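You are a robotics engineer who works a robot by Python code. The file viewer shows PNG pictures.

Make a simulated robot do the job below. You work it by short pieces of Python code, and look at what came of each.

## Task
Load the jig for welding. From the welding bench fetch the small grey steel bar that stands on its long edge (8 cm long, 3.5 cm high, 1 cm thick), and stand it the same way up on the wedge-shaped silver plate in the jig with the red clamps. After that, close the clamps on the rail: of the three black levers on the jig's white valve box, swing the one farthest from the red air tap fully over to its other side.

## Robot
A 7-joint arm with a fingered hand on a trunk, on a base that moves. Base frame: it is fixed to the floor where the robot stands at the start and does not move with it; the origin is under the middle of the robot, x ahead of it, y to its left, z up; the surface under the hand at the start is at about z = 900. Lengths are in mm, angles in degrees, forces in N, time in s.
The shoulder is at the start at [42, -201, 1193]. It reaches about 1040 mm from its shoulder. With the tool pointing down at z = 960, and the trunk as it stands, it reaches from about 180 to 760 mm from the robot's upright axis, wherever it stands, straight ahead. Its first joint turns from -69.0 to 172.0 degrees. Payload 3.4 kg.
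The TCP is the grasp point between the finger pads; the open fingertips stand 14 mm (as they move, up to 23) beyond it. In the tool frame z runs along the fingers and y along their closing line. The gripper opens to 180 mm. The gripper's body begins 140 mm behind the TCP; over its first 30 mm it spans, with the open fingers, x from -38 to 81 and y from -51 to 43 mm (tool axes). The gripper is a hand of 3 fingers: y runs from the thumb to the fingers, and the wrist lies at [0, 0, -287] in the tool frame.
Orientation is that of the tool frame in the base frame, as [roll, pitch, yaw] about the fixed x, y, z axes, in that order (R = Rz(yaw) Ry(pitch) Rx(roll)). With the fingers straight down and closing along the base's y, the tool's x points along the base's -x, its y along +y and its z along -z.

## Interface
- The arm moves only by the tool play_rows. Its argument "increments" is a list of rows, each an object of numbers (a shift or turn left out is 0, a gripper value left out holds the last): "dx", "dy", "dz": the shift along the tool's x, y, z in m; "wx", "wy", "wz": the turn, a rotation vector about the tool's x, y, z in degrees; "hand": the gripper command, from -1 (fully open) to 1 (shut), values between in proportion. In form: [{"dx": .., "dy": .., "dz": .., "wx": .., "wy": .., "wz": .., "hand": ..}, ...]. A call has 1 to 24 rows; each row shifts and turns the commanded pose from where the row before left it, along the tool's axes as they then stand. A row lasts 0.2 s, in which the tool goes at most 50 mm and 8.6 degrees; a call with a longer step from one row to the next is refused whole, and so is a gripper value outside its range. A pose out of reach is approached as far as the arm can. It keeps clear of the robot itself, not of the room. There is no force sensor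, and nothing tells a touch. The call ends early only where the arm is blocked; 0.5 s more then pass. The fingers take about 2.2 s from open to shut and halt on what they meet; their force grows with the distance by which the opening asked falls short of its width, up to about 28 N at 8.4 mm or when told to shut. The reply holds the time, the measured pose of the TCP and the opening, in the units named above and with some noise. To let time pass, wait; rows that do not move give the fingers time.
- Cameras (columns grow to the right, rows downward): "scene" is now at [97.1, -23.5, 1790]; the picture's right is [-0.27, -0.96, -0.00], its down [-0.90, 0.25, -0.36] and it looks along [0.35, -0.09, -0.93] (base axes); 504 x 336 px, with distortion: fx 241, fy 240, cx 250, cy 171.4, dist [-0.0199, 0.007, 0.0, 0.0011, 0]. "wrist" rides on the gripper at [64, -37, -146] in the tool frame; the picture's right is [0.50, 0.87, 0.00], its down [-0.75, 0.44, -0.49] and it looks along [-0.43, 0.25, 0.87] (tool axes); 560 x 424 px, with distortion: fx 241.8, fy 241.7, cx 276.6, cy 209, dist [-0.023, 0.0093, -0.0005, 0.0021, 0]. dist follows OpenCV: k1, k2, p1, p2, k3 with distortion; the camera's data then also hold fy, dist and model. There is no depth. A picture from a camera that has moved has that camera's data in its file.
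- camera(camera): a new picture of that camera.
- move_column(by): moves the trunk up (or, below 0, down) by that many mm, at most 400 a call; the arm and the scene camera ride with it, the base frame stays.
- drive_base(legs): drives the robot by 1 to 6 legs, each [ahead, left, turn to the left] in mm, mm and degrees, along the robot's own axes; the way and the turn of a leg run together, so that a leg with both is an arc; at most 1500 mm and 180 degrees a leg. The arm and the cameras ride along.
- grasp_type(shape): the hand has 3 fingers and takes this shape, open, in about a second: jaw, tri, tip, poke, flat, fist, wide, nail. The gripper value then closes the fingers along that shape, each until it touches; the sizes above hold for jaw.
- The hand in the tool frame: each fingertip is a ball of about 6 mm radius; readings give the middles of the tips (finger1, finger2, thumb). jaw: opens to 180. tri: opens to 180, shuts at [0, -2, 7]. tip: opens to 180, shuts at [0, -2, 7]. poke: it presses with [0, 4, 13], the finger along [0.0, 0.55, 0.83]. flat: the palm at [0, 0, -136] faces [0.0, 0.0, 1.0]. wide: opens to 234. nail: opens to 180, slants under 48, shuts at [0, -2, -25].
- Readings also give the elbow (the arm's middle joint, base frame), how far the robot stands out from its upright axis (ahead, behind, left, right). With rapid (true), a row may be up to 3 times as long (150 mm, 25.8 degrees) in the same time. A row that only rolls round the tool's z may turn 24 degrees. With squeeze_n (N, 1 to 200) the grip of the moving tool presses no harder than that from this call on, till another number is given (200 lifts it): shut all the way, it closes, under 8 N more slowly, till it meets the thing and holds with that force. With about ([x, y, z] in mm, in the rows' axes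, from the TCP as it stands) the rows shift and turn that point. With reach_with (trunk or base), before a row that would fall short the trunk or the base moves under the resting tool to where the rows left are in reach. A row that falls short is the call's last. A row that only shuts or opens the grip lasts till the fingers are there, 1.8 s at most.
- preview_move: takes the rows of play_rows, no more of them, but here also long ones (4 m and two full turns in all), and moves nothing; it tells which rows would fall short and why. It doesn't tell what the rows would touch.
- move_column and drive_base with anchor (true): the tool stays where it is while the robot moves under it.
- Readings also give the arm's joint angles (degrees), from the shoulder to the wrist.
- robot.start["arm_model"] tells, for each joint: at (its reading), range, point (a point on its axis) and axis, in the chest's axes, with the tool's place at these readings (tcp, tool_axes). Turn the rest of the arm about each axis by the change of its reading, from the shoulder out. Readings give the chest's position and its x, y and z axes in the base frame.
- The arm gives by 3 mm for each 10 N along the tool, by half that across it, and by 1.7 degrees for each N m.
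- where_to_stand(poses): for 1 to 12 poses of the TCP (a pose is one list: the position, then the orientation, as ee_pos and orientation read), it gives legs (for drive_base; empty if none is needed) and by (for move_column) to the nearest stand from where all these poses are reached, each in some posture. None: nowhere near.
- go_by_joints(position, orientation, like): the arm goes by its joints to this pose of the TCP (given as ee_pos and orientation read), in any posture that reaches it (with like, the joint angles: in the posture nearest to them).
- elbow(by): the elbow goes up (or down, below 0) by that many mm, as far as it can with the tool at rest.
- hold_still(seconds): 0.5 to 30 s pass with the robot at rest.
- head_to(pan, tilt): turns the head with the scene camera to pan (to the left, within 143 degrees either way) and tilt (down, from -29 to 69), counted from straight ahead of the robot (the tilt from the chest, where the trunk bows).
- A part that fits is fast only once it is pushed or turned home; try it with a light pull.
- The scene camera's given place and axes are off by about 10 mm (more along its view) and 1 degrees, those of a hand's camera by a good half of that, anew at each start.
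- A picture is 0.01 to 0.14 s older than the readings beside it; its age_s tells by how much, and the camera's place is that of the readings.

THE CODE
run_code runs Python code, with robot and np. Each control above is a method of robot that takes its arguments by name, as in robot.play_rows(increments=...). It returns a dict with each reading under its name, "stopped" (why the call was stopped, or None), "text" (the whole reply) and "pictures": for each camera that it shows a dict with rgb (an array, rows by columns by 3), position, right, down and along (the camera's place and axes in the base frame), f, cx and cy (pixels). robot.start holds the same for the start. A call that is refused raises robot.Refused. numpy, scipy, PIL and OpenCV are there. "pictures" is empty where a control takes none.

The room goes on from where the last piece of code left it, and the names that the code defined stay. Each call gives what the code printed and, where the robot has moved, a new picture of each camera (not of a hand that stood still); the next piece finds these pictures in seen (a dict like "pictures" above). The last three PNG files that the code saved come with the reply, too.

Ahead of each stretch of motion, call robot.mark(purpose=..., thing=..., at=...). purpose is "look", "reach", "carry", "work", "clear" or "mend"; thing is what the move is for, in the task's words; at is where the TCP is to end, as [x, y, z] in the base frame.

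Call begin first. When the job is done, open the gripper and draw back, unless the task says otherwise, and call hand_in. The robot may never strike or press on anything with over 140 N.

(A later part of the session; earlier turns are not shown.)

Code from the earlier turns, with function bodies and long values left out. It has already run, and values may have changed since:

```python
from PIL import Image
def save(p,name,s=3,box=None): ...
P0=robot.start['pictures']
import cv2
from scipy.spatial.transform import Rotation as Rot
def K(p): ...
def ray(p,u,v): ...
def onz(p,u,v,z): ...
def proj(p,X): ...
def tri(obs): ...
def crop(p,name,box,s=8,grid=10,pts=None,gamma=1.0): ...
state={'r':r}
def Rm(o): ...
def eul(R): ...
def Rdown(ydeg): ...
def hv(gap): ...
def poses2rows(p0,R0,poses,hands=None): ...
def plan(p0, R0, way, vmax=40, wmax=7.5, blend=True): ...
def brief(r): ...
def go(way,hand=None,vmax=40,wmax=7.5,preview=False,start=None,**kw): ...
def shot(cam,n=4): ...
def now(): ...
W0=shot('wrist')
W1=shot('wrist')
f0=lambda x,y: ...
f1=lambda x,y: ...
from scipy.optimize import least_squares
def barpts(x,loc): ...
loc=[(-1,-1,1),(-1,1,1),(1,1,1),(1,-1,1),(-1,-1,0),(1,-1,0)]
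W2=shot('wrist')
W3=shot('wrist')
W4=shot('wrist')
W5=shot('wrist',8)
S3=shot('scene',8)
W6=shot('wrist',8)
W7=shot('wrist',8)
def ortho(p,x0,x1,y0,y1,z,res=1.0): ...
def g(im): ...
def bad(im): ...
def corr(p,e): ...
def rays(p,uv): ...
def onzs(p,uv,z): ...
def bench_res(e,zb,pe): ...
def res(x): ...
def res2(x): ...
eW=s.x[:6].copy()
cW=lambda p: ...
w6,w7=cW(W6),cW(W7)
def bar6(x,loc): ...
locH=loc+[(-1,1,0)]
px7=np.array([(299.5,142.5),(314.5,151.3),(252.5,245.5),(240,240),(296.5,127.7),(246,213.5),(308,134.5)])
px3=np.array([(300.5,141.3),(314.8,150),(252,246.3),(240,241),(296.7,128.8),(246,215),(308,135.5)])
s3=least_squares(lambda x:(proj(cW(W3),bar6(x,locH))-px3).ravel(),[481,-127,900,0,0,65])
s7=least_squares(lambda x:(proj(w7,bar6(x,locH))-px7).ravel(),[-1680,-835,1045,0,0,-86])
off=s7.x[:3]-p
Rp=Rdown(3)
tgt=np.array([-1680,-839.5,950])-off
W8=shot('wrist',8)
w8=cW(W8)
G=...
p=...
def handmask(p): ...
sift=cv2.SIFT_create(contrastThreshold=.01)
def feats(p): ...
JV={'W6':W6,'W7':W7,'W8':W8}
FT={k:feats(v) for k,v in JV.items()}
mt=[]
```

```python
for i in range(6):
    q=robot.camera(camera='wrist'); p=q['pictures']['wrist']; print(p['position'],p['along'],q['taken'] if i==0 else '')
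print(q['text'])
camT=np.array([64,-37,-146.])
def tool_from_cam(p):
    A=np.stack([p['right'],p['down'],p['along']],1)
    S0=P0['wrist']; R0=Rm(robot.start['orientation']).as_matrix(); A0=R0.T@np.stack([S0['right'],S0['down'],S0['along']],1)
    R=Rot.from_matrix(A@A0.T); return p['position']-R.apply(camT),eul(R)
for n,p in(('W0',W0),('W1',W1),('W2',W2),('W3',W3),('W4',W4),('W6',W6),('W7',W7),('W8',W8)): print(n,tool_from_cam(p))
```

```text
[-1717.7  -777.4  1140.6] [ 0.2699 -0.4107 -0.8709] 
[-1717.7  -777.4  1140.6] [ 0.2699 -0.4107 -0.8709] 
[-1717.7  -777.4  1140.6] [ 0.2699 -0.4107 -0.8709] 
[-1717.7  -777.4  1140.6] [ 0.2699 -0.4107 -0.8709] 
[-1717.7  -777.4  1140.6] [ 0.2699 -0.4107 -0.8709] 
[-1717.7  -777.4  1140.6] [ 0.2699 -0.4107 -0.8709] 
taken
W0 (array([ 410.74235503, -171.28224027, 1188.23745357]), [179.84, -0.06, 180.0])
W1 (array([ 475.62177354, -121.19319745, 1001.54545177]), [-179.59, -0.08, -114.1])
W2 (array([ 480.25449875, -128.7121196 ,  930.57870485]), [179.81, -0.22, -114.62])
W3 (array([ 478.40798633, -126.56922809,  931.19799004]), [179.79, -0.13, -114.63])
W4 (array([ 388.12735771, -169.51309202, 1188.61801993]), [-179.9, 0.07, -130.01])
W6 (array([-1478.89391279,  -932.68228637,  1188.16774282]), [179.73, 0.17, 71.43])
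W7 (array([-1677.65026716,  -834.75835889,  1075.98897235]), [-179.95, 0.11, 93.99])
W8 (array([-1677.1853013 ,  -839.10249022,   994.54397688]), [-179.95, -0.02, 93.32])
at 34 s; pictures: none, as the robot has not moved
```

```python
def isfloor(p,uv):
    u,v=int(round(uv[0])),int(round(uv[1])); a=p['rgb'][max(v-3,0):v+4,max(u-3,0):u+4].reshape(-1,3).astype(float)
    return np.all(a[:,0]>1.15*a[:,1]) and a[:,0].max()<150
fl=[t for t,X in mt if all(isfloor(JV[k],uv) for k,uv in t.items())]
print(len(fl))
man={'far L in':{'W7':(170.7,141.7),'W8':(131.5,164.5),'W6':(63.5,53.5)},'far L out':{'W7':(166,143),'W8':(124.5,166),'W6':(60,56.3)},
'ring':{'W7':(234.3,131.3),'W8':(218,149.5),'W6':(100.3,18.3)},'speck3':{'W7':(217,72.7),'W8':(190,67.7)},'speck4':{'W7':(187,79.3),'W8':(147,78.3)},'speck2':{'W7':(206,115),'W8':(177.7,128.3),'W6':(72,13)},
'near R in':{'W7':(322,119.7),'W8':(342,133)},'near R out':{'W7':(328.7,119.3),'W8':(350.7,132.7)},'far in':{'W7':(161.3,39.3),'W8':(104.3,19)},'speck1':{'W7':(276,136.5),'W6':(126,13.5)}}
del man['speck1']
def BA(JV,fl,man,cal):
    names=list(JV); mn=list(man)
    pairs={}
    for t in fl: pairs.setdefault(tuple(t),[]).append([t[k] for k in t])
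    pairs={k:np.array(v) for k,v in pairs.items()}
    X0=np.array([tri([(corr(JV[k],cal(k)),*uv) for k,uv in man[n].items()])[0] for n in mn])
    def f(x):
        pe=x[:6*len(names)].reshape(-1,6); de=x[6*len(names):6*len(names)+6]; X=x[6*len(names)+6:].reshape(-1,3)
        V={k:corr(corr(JV[k],cal(k)+(de if k[0]=='W' else 0)),pe[i]) for i,k in enumerate(names)}
        out=[(proj(V[b],onzs(V[a],v[:,0],0.))-v[:,1]).ravel()/.4 for (a,b),v in pairs.items()]
        for i,n in enumerate(mn):
            for k,uv in man[n].items(): out.append((proj(V[k],X[i])[0]-uv)/.5)
        for i,k in enumerate(names):
            out.append(pe[i]/(np.array([1.3]*3+[.12]*3) if k[0]=='W' else np.array([10]*3+[1.]*3)))
        out.append(de/np.array([1,1,1,.15,.15,.3]))
        f.V=V
        return np.concatenate(out)
    s=least_squares(f,np.r_[np.zeros(6*len(names)+6),X0.ravel()],loss='soft_l1'); f(s.x)
    sd=np.sqrt(np.diag(np.linalg.inv(s.jac.T@s.jac)))
    print(s.x[:6*len(names)+6].reshape(-1,6).round(2),np.median(abs(s.fun)))
    X=s.x[6*len(names)+6:].reshape(-1,3); sx=sd[6*len(names)+6:].reshape(-1,3)
    for i,n in enumerate(mn): print(n,X[i].round(1),sx[i].round(1))
    return f.V,dict(zip(mn,X))
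V,XP=BA(JV,fl,man,lambda k:eW)
for k in V: print(k,V[k]['position'].round(1),corr(JV[k],eW)['position'].round(1))
s8=least_squares(lambda x:(proj(V['W8'],bar6(x,locH))-px7).ravel(),[-1680,-835,965,0,0,-86]); print(s8.x.round(1))
```

```text
242
[[-1.06  1.66 -0.23 -0.02  0.04 -0.07]
 [ 0.    0.03 -0.24  0.06 -0.    0.07]
 [ 1.78 -0.96  0.84 -0.01 -0.   -0.03]
 [ 0.14  0.17  0.15  0.02  0.06 -0.17]] 0.22905980077180033
far L in [-1780.8  -896.8   950.3] [1.7 1.8 1.8]
far L out [-1784.7  -900.5   951.6] [1.7 1.8 1.8]
ring [-1726.8  -848.2   948.8] [1.6 1.7 1.8]
speck3 [-1768.8  -808.6   945.2] [2.3 1.9 7.1]
speck4 [-1790.6  -829.9   948.6] [2.3 2.  4.9]
speck2 [-1759.6  -849.4   950.5] [1.7 1.7 1.8]
near R in [-1657.5  -785.4   961.9] [3.  1.6 8.3]
near R out [-1651.1  -781.8   958.1] [2.8 1.6 7.3]
far in [-1824.7  -812.5   947.2] [2.3 1.8 3.6]
W6 [-1496.3  -863.6  1332.5] [-1495.7  -861.9  1331.5]
W7 [-1719.4  -776.   1219.8] [-1719.6  -775.9  1219.6]
W8 [-1716.9  -778.9  1137.1] [-1718.4  -780.1  1138.3]
[-1.6802e+03 -8.3880e+02  9.6510e+02 -3.0000e-01  2.4000e+00 -8.6200e+01]
at 34 s; pictures: none, as the robot has not moved
```

```python
p,R=now()
def rel(ds,hand=None,**kw):
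    rows=[]
    for d in ds:
        v=R.inv().apply(np.array(d,float))/1000; row=dict(dx=float(v[0]),dy=float(v[1]),dz=float(v[2]))
        if hand is not None: row['hand']=hand
        rows.append(row)
    r=robot.play_rows(increments=rows,**kw); state['r']=r; brief(r); return r
rel([[0,-1,-5],[0,-.5,-5],[0,0,-3.5],[0,0,-2],[0,0,-1.5]])
W9=shot('wrist',8); crop(W9,'a.png',(230,120,325,255),s=9,gamma=.8); crop(W9,'b.png',(90,0,400,260),s=4,gamma=1.1)
print(tool_from_cam(W9))
```

```text
{'stopped': None, 'clock': 35.7, 'ee_pos': [-1677.3, -839.4, 977.8], 'orientation': [-179.9, 0.1, 93.4], 'finger_gap': 18.4, 'fingertips': [[3.4, 6.2, 3.4], [-2.9, 6.2, 3.5], [-0.3, -10.0, 3.2]], 'joint angles': [-45.6, 123.9, 43.8, 92.5, -69.2, 78.8, 43.8], 'elbow': [-1460.5, -562.3, 1327.5], 'robot x, y, heading': [-1055.5, -948.4, -158.5], 'stands out': [615.0, 285.0, 267.0, 598.0], 'trunk travel left (down, up)': [-300.0, 243.0]}
(array([-1677.46780622,  -839.76606649,   979.34554705]), [-179.97, 0.15, 93.26])
at 36 s; pictures: scene, wrist, a.png, b.png
```

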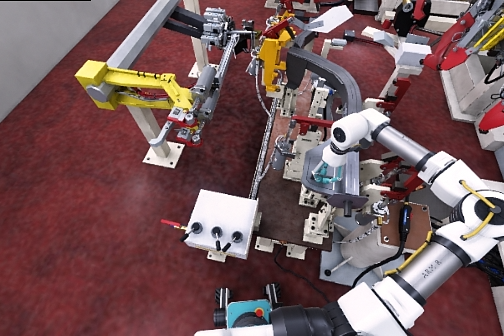

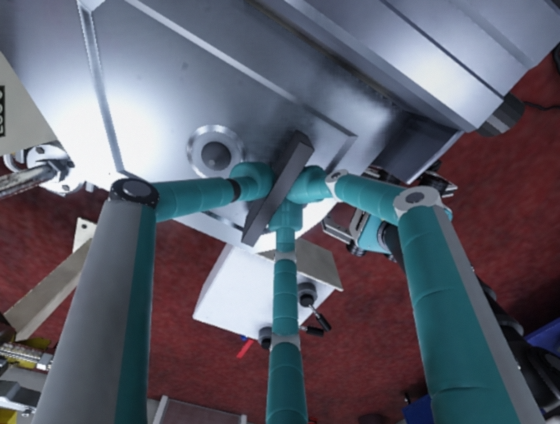

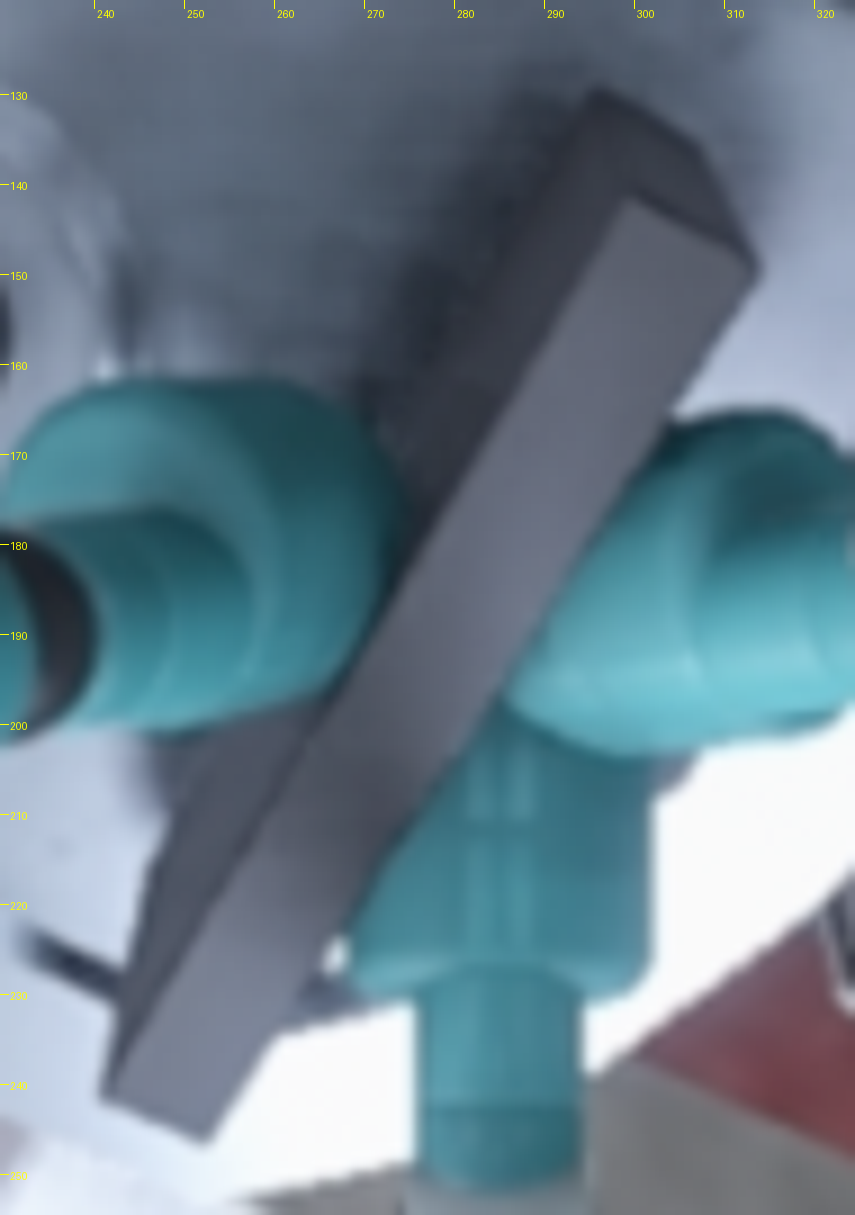

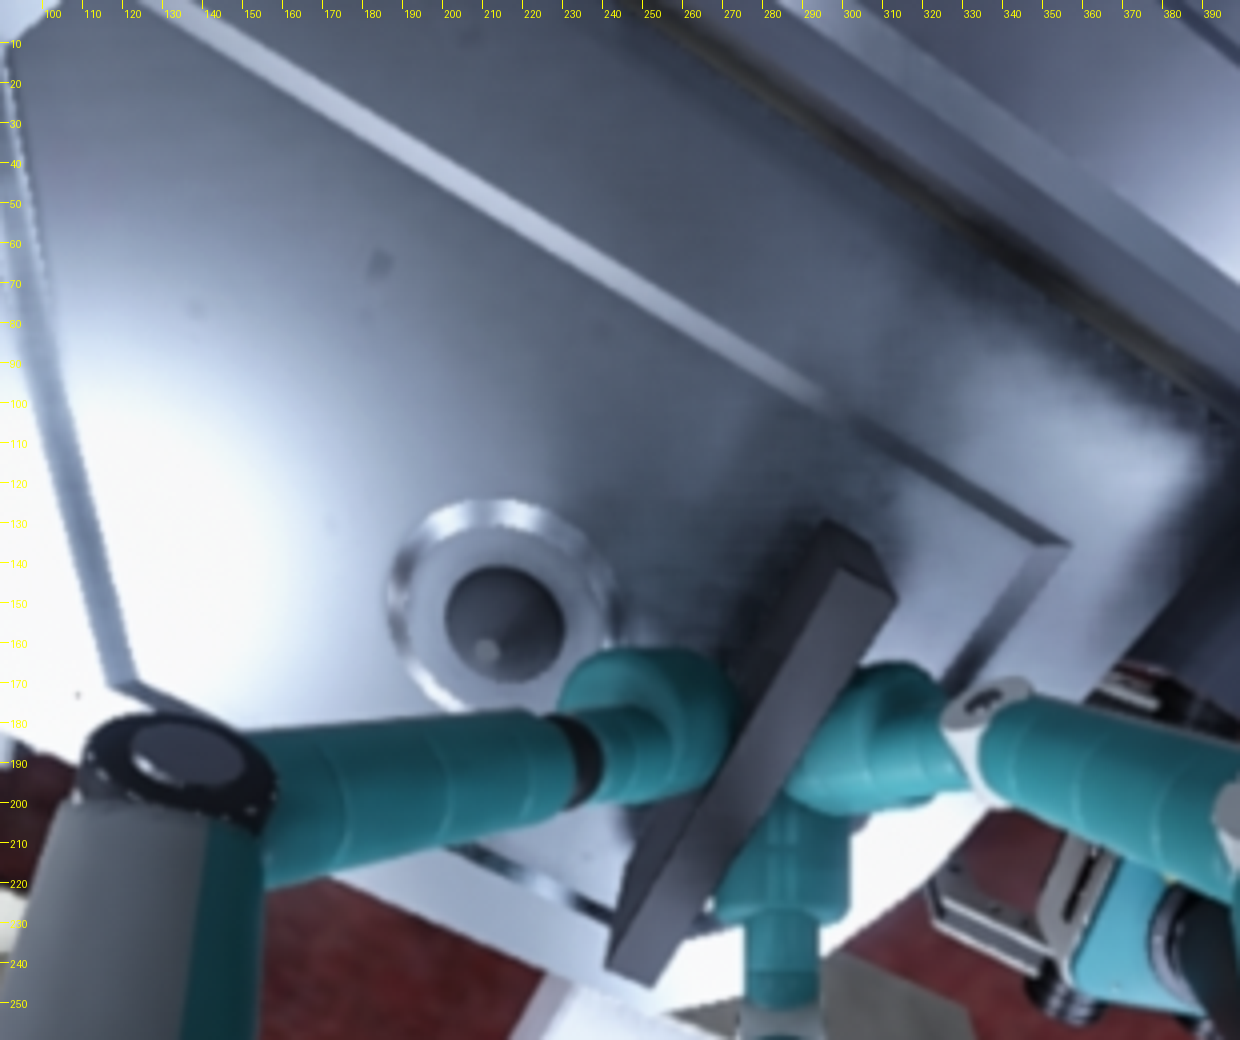

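```python
robot.mark(purpose="clear",thing="steel bar",at=[-1675,-839,1050])
rows=[dict(dz=-0.0015,hand=hv(14)),dict(dz=-0.001,hand=hv(22)),dict(hand=hv(32)),dict(dy=.001,hand=hv(42)),dict(dy=.001,dz=-.002),dict(dz=-.010),dict(dz=-.022),dict(dz=-.025),dict(dz=-.012)]
r=robot.play_rows(increments=rows); state['r']=r; brief(r)
W10=shot('wrist',8); S5=shot('scene',8); crop(W10,'a.png',(130,10,400,260),s=5,gamma=1.0); crop(S5,'b.png',(295,135,355,205),s=14)
```

```text
{'stopped': None, 'clock': 38.6, 'ee_pos': [-1676.4, -839.1, 1047.3], 'orientation': [-180.0, 0.0, 93.4], 'finger_gap': 42.4, 'fingertips': [[23.5, 14.2, 6.9], [-23.5, 13.9, 7.7], [0.3, -27.8, 7.3]], 'joint angles': [-39.9, 125.0, 45.7, 90.1, -66.0, 86.2, 42.7], 'elbow': [-1448.8, -564.1, 1347.8], 'robot x, y, heading': [-1055.4, -948.4, -158.5], 'stands out': [612.0, 284.0, 267.0, 593.0], 'trunk travel left (down, up)': [-300.0, 243.0]}
at 39 s; pictures: scene, wrist, a.png, b.png
```

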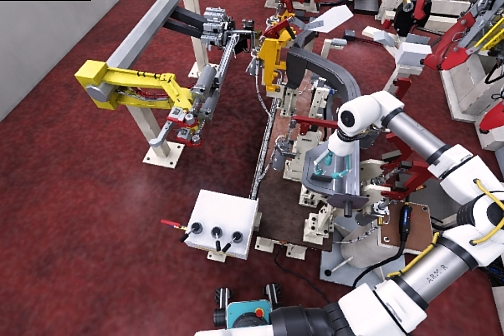

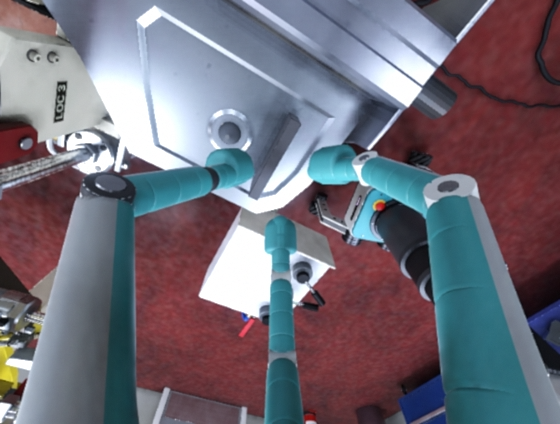

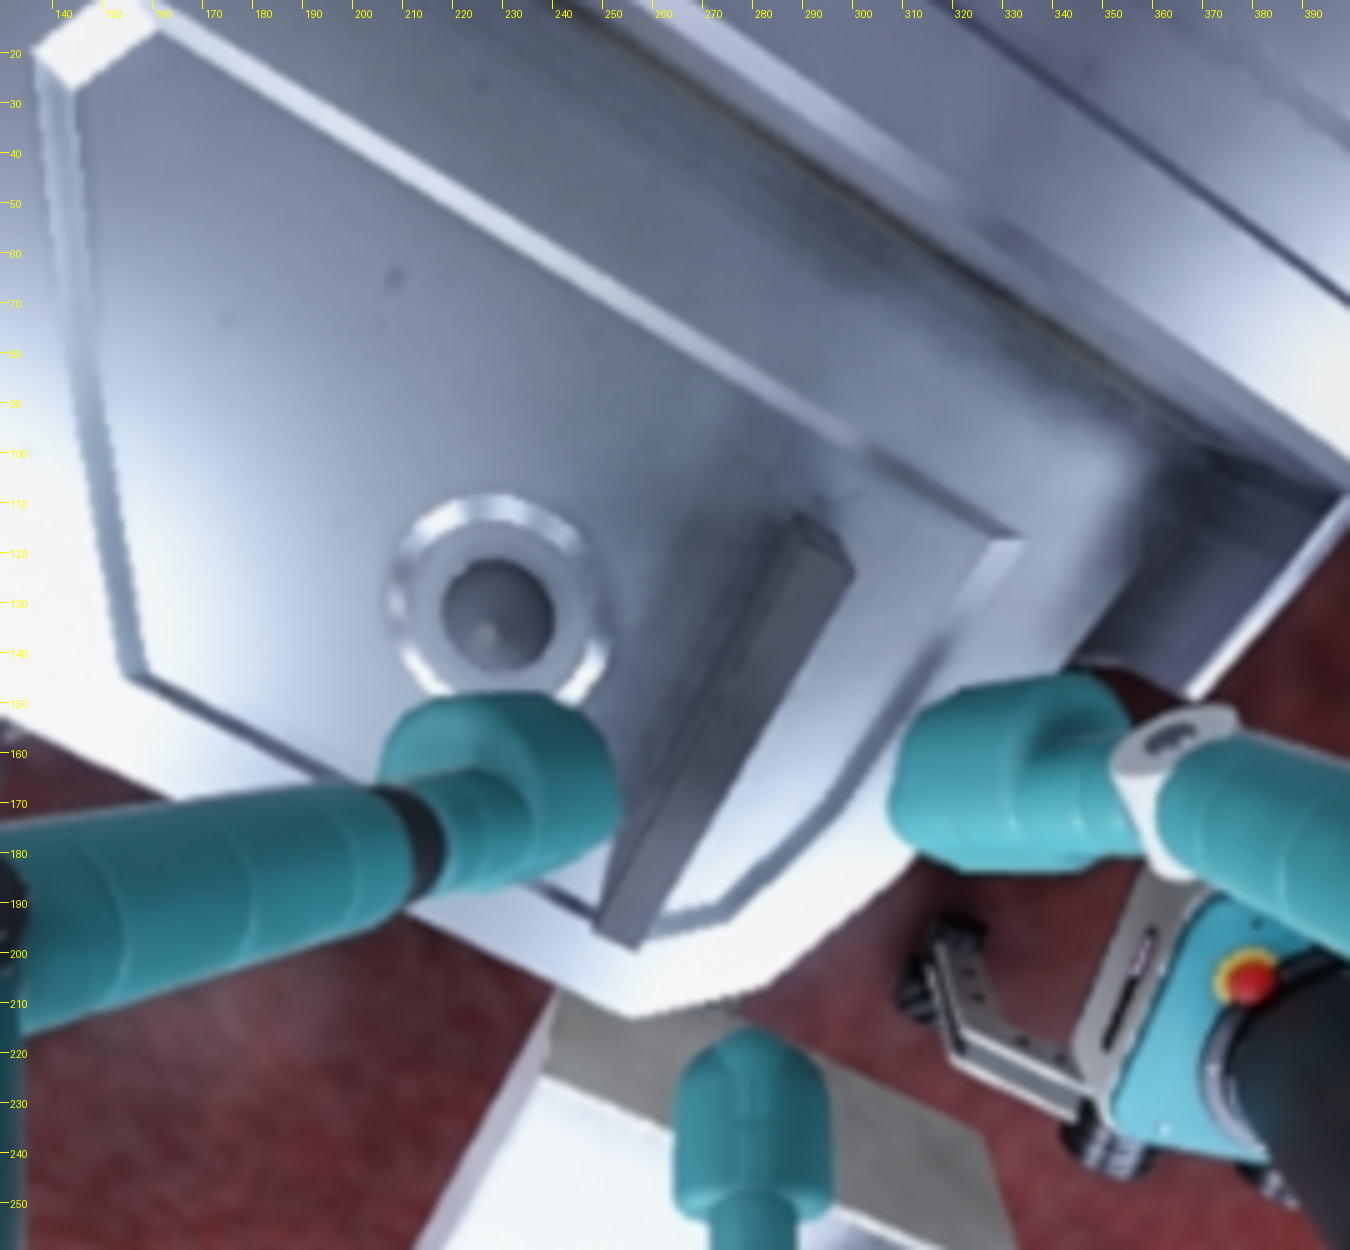

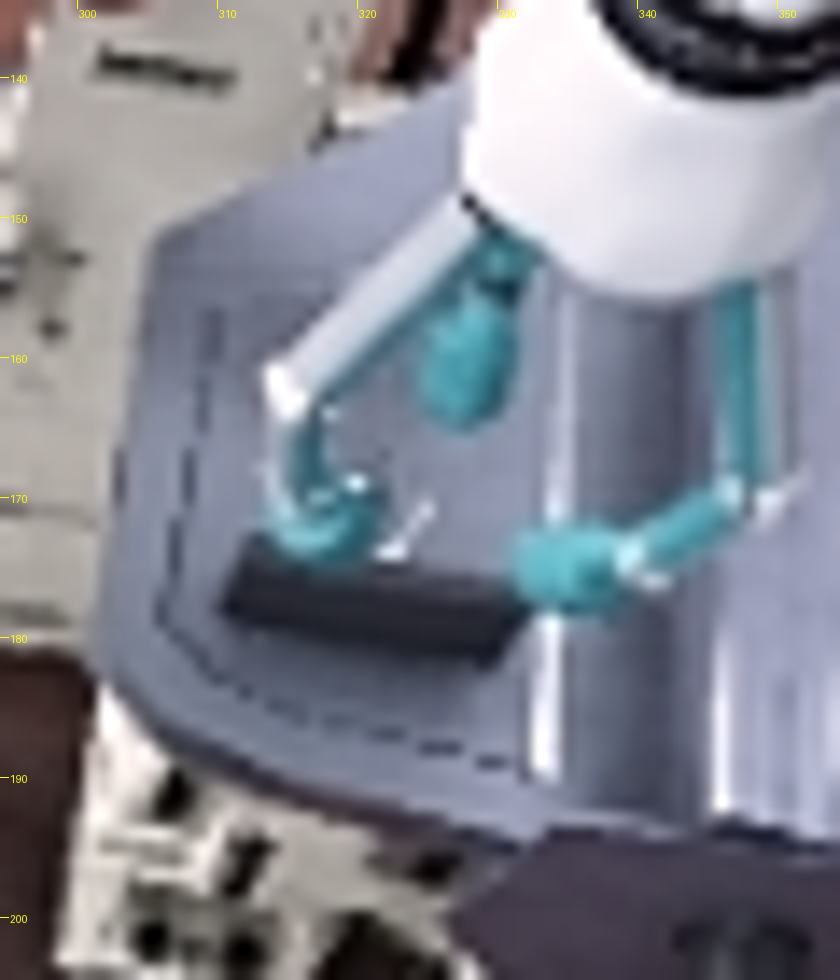

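```python
crop(W10,'a.png',(230,240,345,345),s=9); crop(W8,'b.png',(230,250,350,360),s=9)
w5=cW(W5); w7=V['W7']
F={'hub3':[(w7,300,271.7),(w5,211,253),(S3,236.3,234.7)],'hub1':[(w7,265.5,313),(w5,230.8,295.2),(S3,195.3,226)],
'tip3':[(w7,318.3,296.8),(w5,239.3,261.2),(S3,223.3,250.7)],'root3':[(w7,310,285),(w5,227,257.5),(S3,229.3,243.5)],'tip2':[(w7,314,301.5),(w5,242,266),(S3,218.3,250)],'root2':[(w7,300,297.7),(w5,231,270.3),(S3,217.3,240.5)]}
for n,o in F.items():
    X,e=tri(o); X2,e2=tri(o[:2]); print(n,X.round(1),e,X2.round(1),e2)
def Rtilt(a,t): return Rdown(a)*Rot.from_euler('x',t,degrees=True)
Rl=Rtilt(69,15); print(Rl.as_matrix().round(2))
```

```text
hub3 [-1420.2 -1117.9   754.3] [1.7, 3.7, 2.6] [-1421.7 -1115.3   756.9] [2.1, 2.1]
hub1 [-1406.5 -1306.4   755.8] [1.6, 2.7, 3.9] [-1408.8 -1305.3   757.5] [0.3, 0.3]
tip3 [-1336.8 -1148.4   772.9] [3.7, 2.9, 2.4] [-1338.1 -1148.6   773.5] [3.1, 3.1]
root3 [-1373.9 -1135.4   762.2] [2.2, 2.1, 2.2] [-1375.2 -1135.2   763.1] [1.8, 1.8]
tip2 [-1333.8 -1170.    771.7] [4.2, 2.9, 2.7] [-1335.1 -1170.7   771.9] [3.3, 3.3]
root2 [-1371.5 -1186.1   767. ] [1.7, 4.3, 3.5] [-1373.9 -1182.8   770.1] [2.0, 2.0]
[[-0.93  0.35 -0.09]
 [ 0.36  0.9  -0.24]
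 [-0.   -0.26 -0.97]]
at 39 s; pictures: a.png, b.png
```

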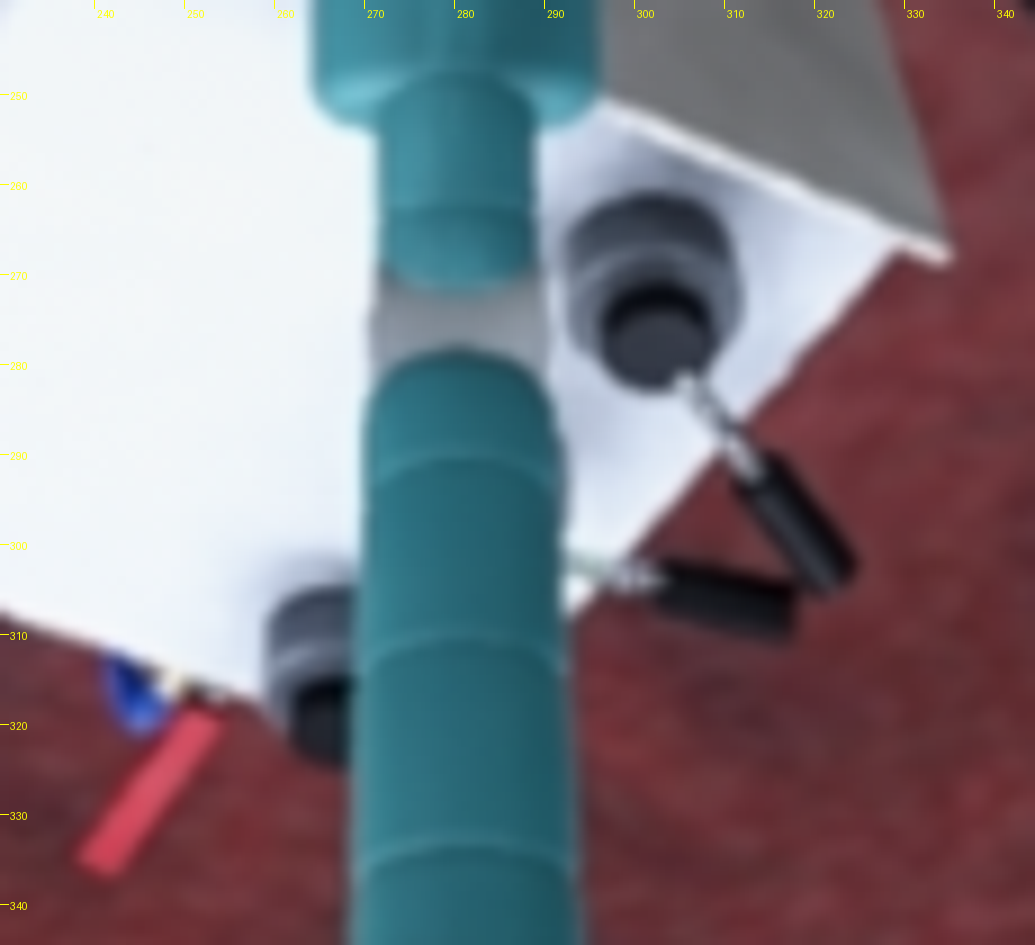

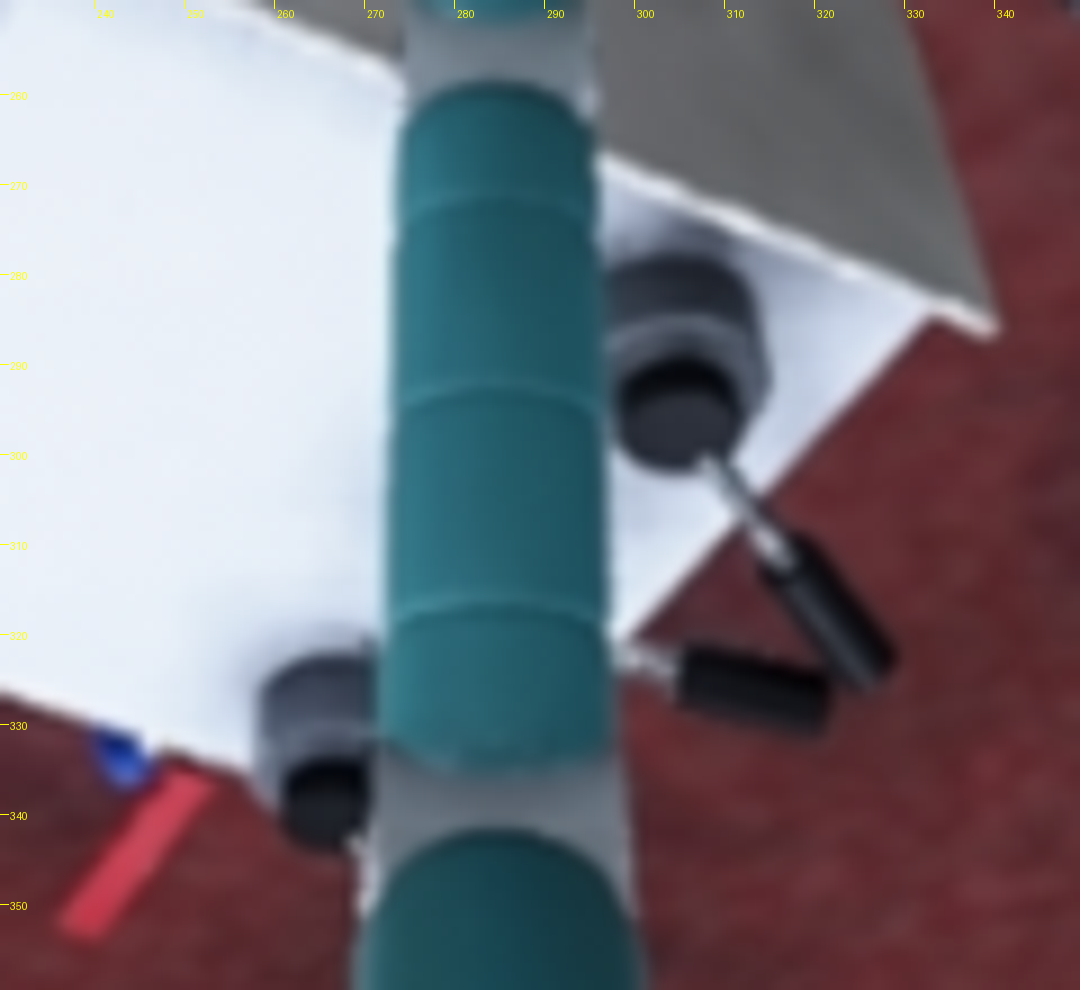

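```python
hub=np.array([-1420.5,-1117,0])
def lev(a,r,z): return hub+np.array([r*np.cos(np.radians(a)),r*np.sin(np.radians(a)),z])
p,R=now()
way=[([-1640,-870,1055],Rtilt(10,1)),([-1450,-1070,960],Rtilt(52,11)),(lev(-21,56,835),Rl)]
full=way+[(lev(-21,56,768),Rl)]+[(lev(a,56,768),Rtilt(a+90,15)) for a in(-5,12,32)]
print(robot.preview_move(increments=poses2rows(p,R,full))['text'])
go(way,preview=True,vmax=45)
```

```text
would fall short: row 3, 4, 5, 6, 7 (row 3: joint 1, 2 at its end (1 is at the shoulder); short by 118.0 mm and 13.0 degrees; another posture of the arm reaches the last pose; with reach_with the robot looks for a place from which the rows are in reach)
fingertips at the last pose, as now bent (base frame): [[-1399.0, -1091.0, 758.0], [-1359.0, -1066.0, 758.0], [-1358.0, -1112.0, 769.0]]
13 would fall short: row 10, 11, 12, 13 (row 10: joint 1, 2 at its end (1 is at the shoulder); short by 24.0 mm and 2.0 degrees; another posture of the arm reaches the last pose; with reach_with the robot looks for a place from which the rows are in reach)
fingertips at the last pose, as now bent (base frame): [[-1386.0, -1119.0, 825.0], [-1342.0, -1136.0, 825.0], [-1378.0, -1164.0, 836.0]]
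at 39 s; pictures: scene, wrist
```

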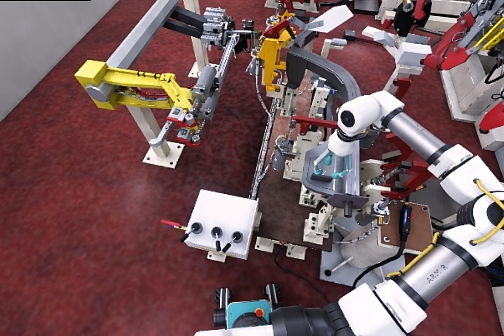

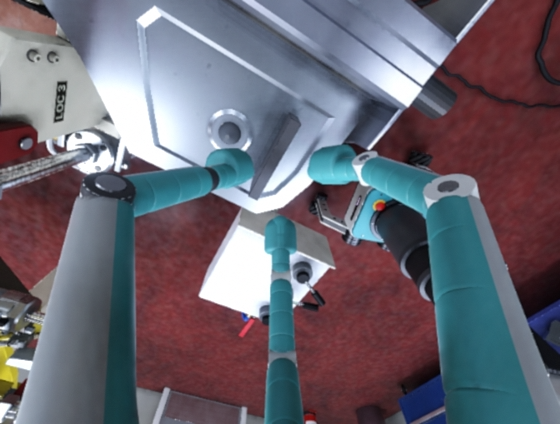

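```python
AM=robot.start['arm_model']; at=np.array(AM['at']); rng=np.array(AM['range']); PT=np.array(AM['point']); AX=np.array(AM['axis']); AX/=np.linalg.norm(AX,axis=1)[:,None]
TA=Rot.from_matrix(np.array(AM['tool_axes']).T)
def fk(q):
    R=np.eye(3);t=np.zeros(3);pts=[]
    for i in range(7):
        pts.append(R@PT[i]+t)
        Ri=Rot.from_rotvec(AX[i]*np.radians(q[i]-at[i])).as_matrix(); t=t+R@(PT[i]-Ri@PT[i]); R=R@Ri
    return R@np.array(AM['tcp'])+t,Rot.from_matrix(R)*TA,np.array(pts)
r=state['r']; cp=np.array(r['chest position']); cR=Rot.from_matrix(np.array(r['chest axes']).T); q0=np.array(r['joint angles'])
t,Rr,pts=fk(q0); print(cp+cR.apply(t),eul(cR*Rr),r['ee_pos'],cp,r['chest axes'])
bx=np.array(r['robot x, y, heading'])
def chest(dx=0,dy=0,dh=0,dz=0):
    Z=Rot.from_euler('z',dh,degrees=True); o=np.array([bx[0],bx[1],0])
    return o+[dx,dy,dz]+Z.apply(cp-o),Z*cR
def ik(p,R,ch,qi,w=.02,marg=3):
    pl=ch[1].inv().apply(p-ch[0]); Rl_=ch[1].inv()*R
    def f(q):
        t,Rr,_=fk(q); return np.r_[t-pl,3*(Rl_.inv()*Rr).as_rotvec(degrees=True),w*(q-qi)]
    s=least_squares(f,np.clip(qi,rng[:,0]+marg+.01,rng[:,1]-marg-.01),bounds=(rng[:,0]+marg,rng[:,1]-marg))
    return s.x,np.linalg.norm(s.fun[:6]),ch[0]+ch[1].apply(fk(s.x)[2][3])
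keys=[(lev(-21,56,835),Rl),(lev(-21,56,768),Rl),(lev(32,56,768),Rtilt(122,15))]
for kw in [dict(),dict(dz=-150),dict(dz=-280),dict(dh=20),dict(dh=35),dict(dh=20,dz=-150),dict(dh=35,dz=-150),dict(dx=120,dy=-150),dict(dx=120,dy=-150,dz=-150),dict(dx=120,dy=-300,dh=-10,dz=-150),dict(dx=150,dy=-250,dh=0)]:
    ch=chest(**kw); q=q0.copy(); print(kw)
    for P_,R_ in keys:
        q,e,el=ik(P_,R_,ch,q); print('   ',q.round(),round(e,1),el.round())
print(robot.where_to_stand(poses=[list(P_)+eul(R_) for P_,R_ in keys])['text'])
```

```text
[-1671.29501623  -842.42635082  1048.97734996] [-179.76, -0.2, 93.26] [-1676.4, -839.1, 1047.3] [-1080.4  -952.3  1191.7] [[-0.9273, -0.3666, -0.0756], [0.3673, -0.9301, 0.0052], [-0.0722, -0.0229, 0.9971]]
{}
    [ -63.  144.   53.  130. -100.   35.   45.] 63.4 [-1531.  -698.  1299.]
    [ -63.  144.   43.  128. -104.   25.   44.] 93.1 [-1532.  -695.  1294.]
    [-63. 144.  36. 124. -83.  23. -30.] 54.7 [-1532.  -693.  1291.]
{'dz': -150}
    [-63. 144.  79. 128. -83.  62.  44.] 30.6 [-1527.  -702.  1162.]
    [-63. 144.  67. 130. -91.  51.  45.] 40.2 [-1529.  -701.  1156.]
    [-63. 144.  64. 124. -75.  55. -20.] 2.4 [-1530.  -701.  1155.]
{'dz': -280}
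    [-50. 144.  85. 121. -65.  70.  37.] 26.7 [-1493.  -689.  1101.]
    [-61. 144.  87. 125. -76.  69.  42.] 27.5 [-1522.  -700.  1047.]
    [-63. 141.  85. 120. -65.  75. -20.] 0.0 [-1523.  -685.  1032.]
{'dh': 20}
    [ -63.  144.   54.  136. -109.   56.   75.] 3.7 [-1588.  -876.  1299.]
    [ -63.  144.   41.  133. -118.   40.   76.] 28.7 [-1590.  -873.  1293.]
    [ -58.  144.   29.  130. -105.   28.    9.] 0.0 [-1585.  -862.  1313.]
{'dh': 35}
    [ -52.  137.   38.  141. -109.   53.   84.] 10.7 [-1597.  -948.  1334.]
    [ -63.  142.   37.  141. -129.   53.  101.] 0.7 [-1596. -1003.  1289.]
    [ -48.  144.   12.  141. -134.   23.   48.] 0.0 [-1579.  -974.  1359.]
{'dh': 20, 'dz': -150}
    [-43. 139.  60. 135. -80.  62.  60.] 0.0 [-1552.  -808.  1238.]
    [-51. 142.  56. 137. -93.  57.  68.] 0.0 [-1566.  -845.  1211.]
    [-55. 121.  56. 136. -82.  59. -10.] 0.0 [-1580.  -723.  1137.]
{'dh': 35, 'dz': -150}
    [-63. 118.  83. 141. -84.  85.  67.] 8.6 [-1625.  -856.  1118.]
    [-46. 126.  50. 141. -91.  65.  69.] 14.5 [-1607.  -877.  1180.]
    [-63.  97.  66. 141. -84.  73.  -9.] 10.5 [-1605.  -729.  1059.]
{'dx': 120, 'dy': -150}
    [-61. 130.  48. 126. -97.  49.  27.] 0.0 [-1383.  -756.  1281.]
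    [ -63.  139.   38.  123. -106.   38.   36.] 0.0 [-1404.  -809.  1284.]
    [-63. 128.  33. 114. -76.  40. -57.] 0.0 [-1380.  -743.  1262.]
{'dx': 120, 'dy': -150, 'dz': -150}
    [-46. 125.  56. 126. -76.  63.  16.] 0.0 [-1341.  -717.  1182.]
    [-52. 126.  52. 128. -86.  57.  20.] 0.0 [-1359.  -730.  1161.]
    [-59. 116.  56. 119. -72.  67. -53.] 0.0 [-1338.  -681.  1112.]
{'dx': 120, 'dy': -300, 'dh': -10, 'dz': -150}
    [-41. 110.  51. 127. -75.  70.  -7.] 0.0 [-1209.  -737.  1133.]
    [-48. 110.  47. 128. -83.  63.  -6.] 0.0 [-1220.  -740.  1117.]
    [-53. 107.  50. 115. -70.  74. -75.] 0.0 [-1214.  -732.  1097.]
{'dx': 150, 'dy': -250, 'dh': 0}
    [-53. 109.  39. 126. -94.  53.   4.] 0.0 [-1276.  -744.  1249.]
    [ -62.  114.   37.  122. -102.   44.    8.] 0.0 [-1302.  -768.  1235.]
    [-63. 108.  36. 111. -78.  52. -73.] 0.0 [-1279.  -743.  1220.]
legs: []
by: 0.0
at 39 s; pictures: scene, wrist
```

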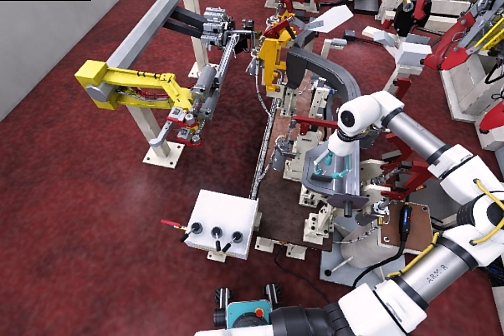

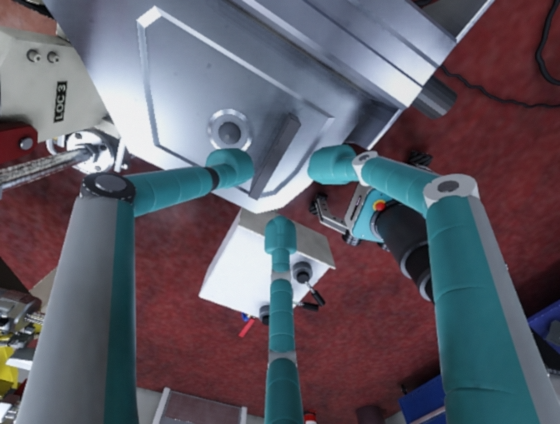

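```python
robot.mark(purpose="reach",thing="black lever farthest from the red air tap",at=lev(-21,56,835).round().tolist())
r=robot.drive_base(legs=[[-48,288,0]]); state['r']=r; brief(r)
r=robot.head_to(pan=-32,tilt=55); state['r']=r
W11=shot('wrist',8); S6=shot('scene',8); save(W11,'a.png',2.5); save(S6,'b.png')
p,R=now()
way=[([-1440,-1120,940],Rtilt(40,8)),(lev(-21,56,835),Rl)]
full=way+[(lev(-21,56,768),Rl)]+[(lev(a,56,768),Rtilt(a+90,15)) for a in(-5,12,34)]
print(robot.preview_move(increments=poses2rows(p,R,full))['text'])
```

```text
{'stopped': None, 'clock': 41.2, 'ee_pos': [-1526.3, -1087.0, 1048.3], 'orientation': [180.0, 0.0, 93.2], 'finger_gap': 42.4, 'fingertips': [[23.5, 14.2, 6.9], [-23.5, 13.9, 7.7], [0.3, -27.8, 7.3]], 'joint angles': [-39.9, 125.0, 45.7, 90.1, -66.0, 86.3, 42.7], 'elbow': [-1297.8, -812.6, 1347.8], 'robot x, y, heading': [-909.4, -1198.6, -158.5], 'stands out': [612.0, 285.0, 263.0, 592.0], 'trunk travel left (down, up)': [-299.0, 243.0]}
every row is in reach
fingertips at the last pose, as now bent (base frame): [[-1398.0, -1091.0, 758.0], [-1359.0, -1064.0, 758.0], [-1357.0, -1111.0, 769.0]]
at 43 s; pictures: scene, wrist, a.png, b.png
```

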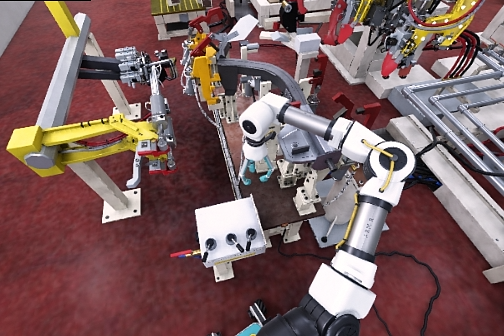

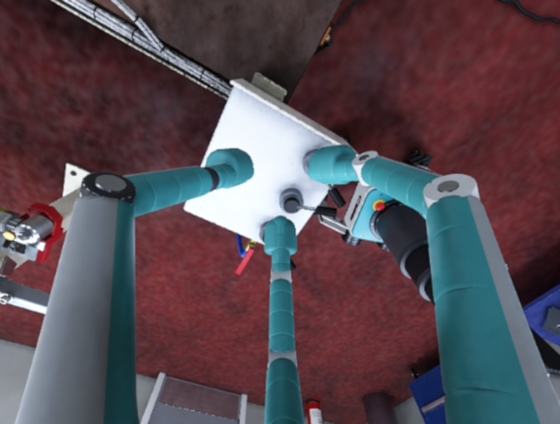

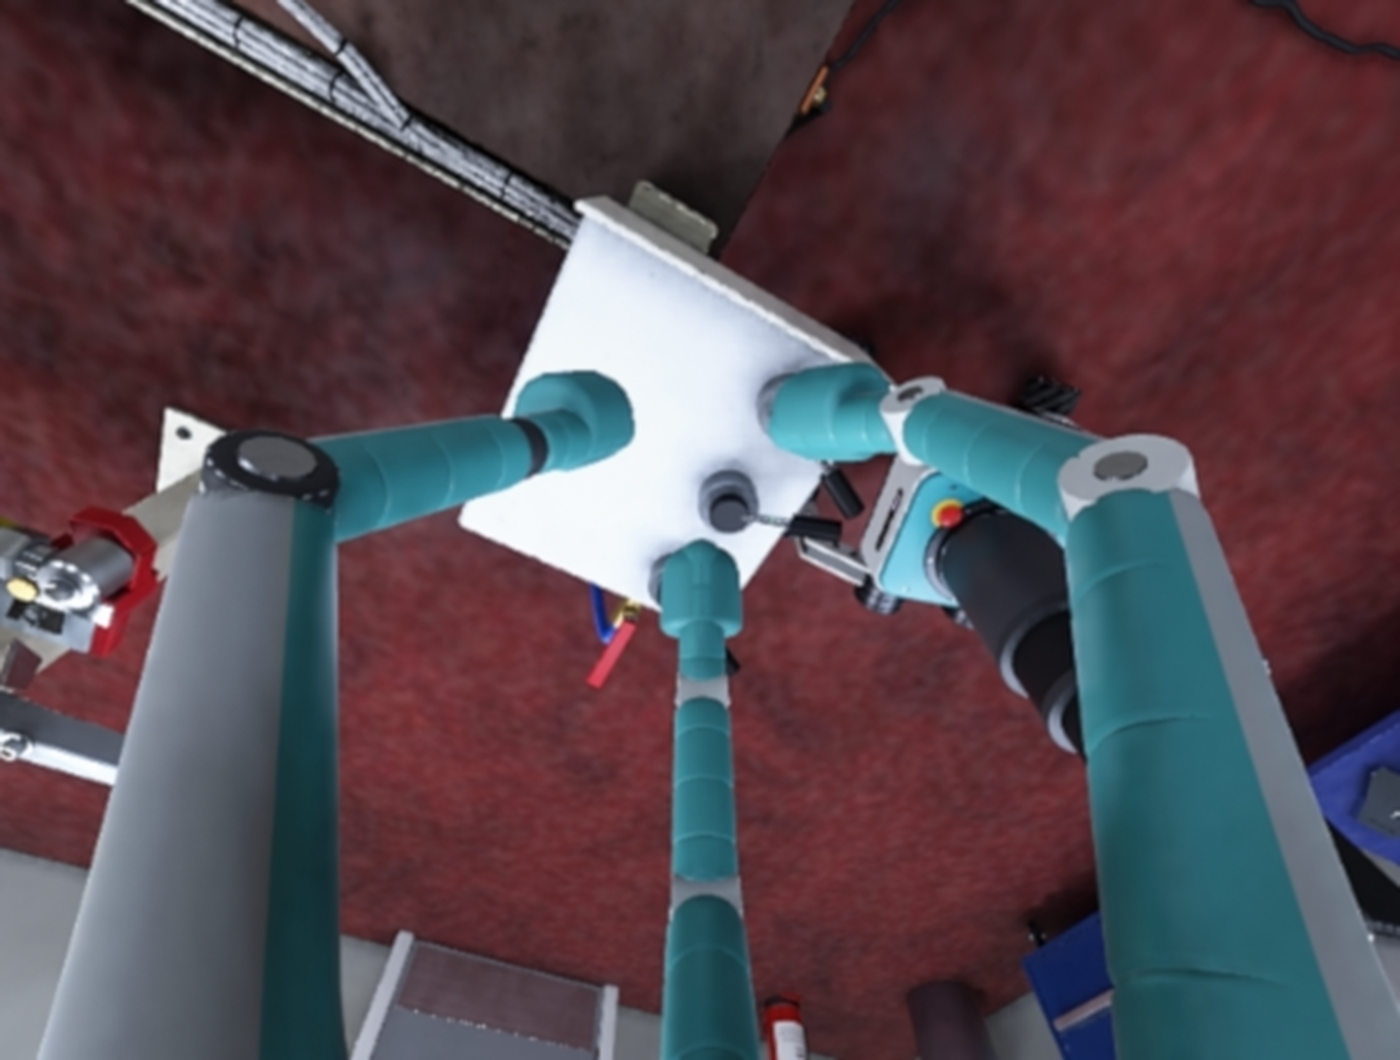

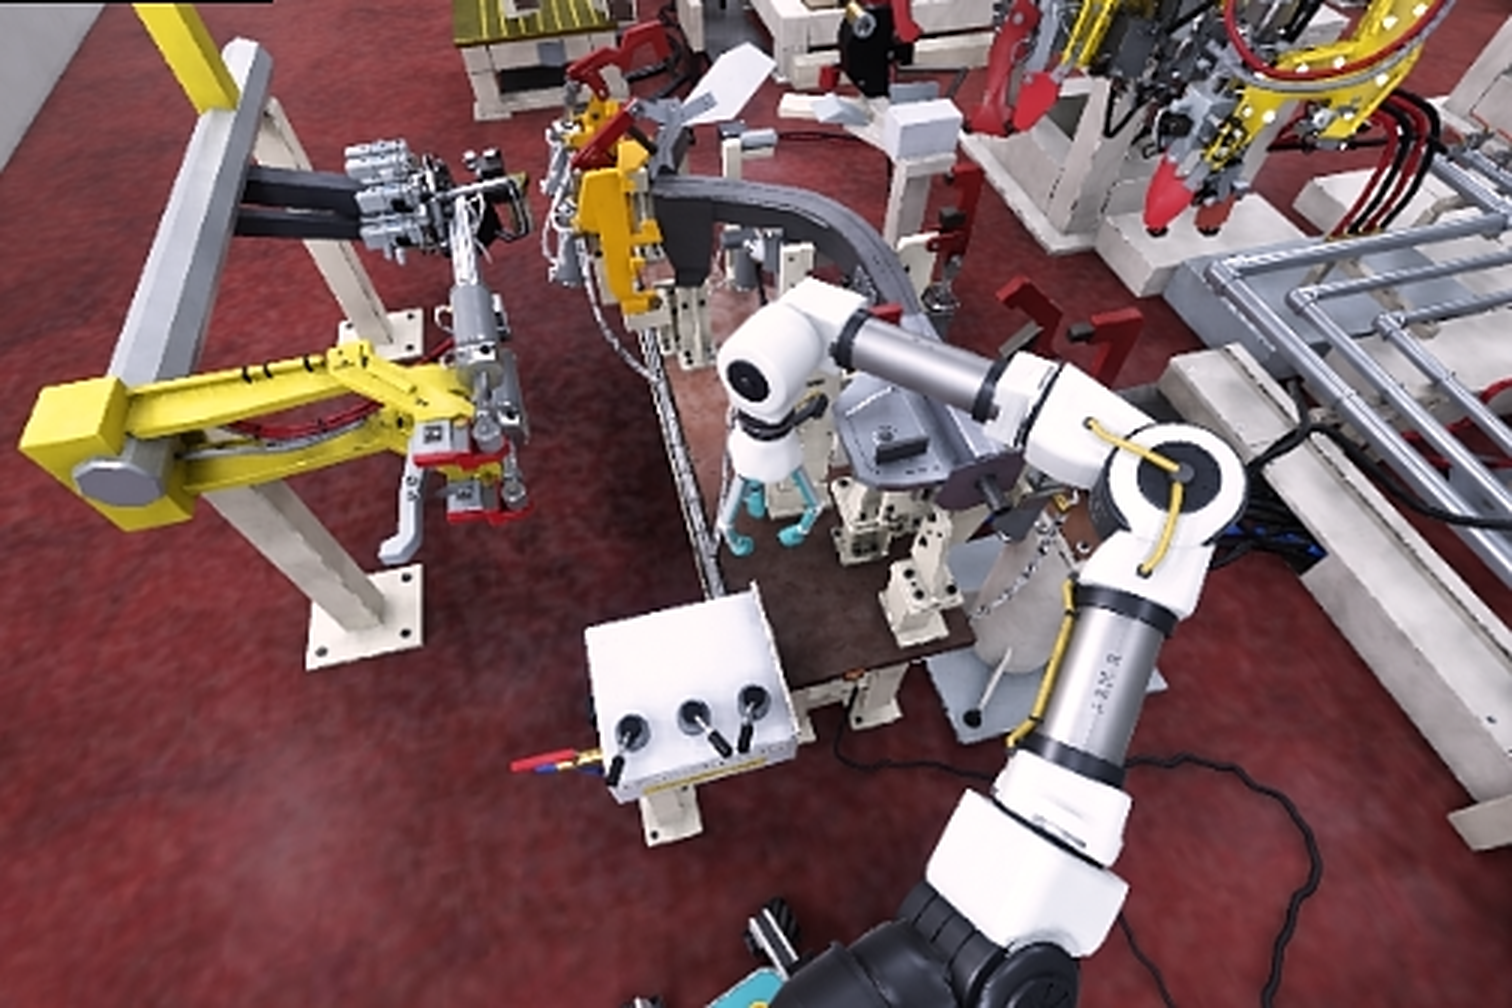

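```python
r=go([([-1430,-1120,930],Rtilt(45,9)),(lev(-21,56,825),Rl)],hand=hv(48),vmax=42)
W12=shot('wrist',8); S7=shot('scene',4); save(W12,'a.png',2.5); crop(W11,'b.png',(230,130,360,260),s=8); crop(W12,'c.png',(170,60,380,260),s=6)
```

```text
{'stopped': None, 'clock': 45.5, 'ee_pos': [-1367.1, -1139.5, 826.6], 'orientation': [-165.0, -0.1, 158.5], 'finger_gap': 48.7, 'fingertips': [[26.6, 15.3, 6.3], [-26.6, 14.7, 6.9], [-0.1, -30.6, 6.8]], 'joint angles': [-48.3, 114.1, 31.9, 126.9, -94.8, 48.3, 8.2], 'elbow': [-1288.8, -761.8, 1273.9], 'robot x, y, heading': [-909.5, -1198.1, -158.5], 'stands out': [474.0, 286.0, 263.0, 636.0], 'trunk travel left (down, up)': [-299.0, 243.0]}
at 45 s; pictures: scene, wrist, a.png, b.png, c.png
```

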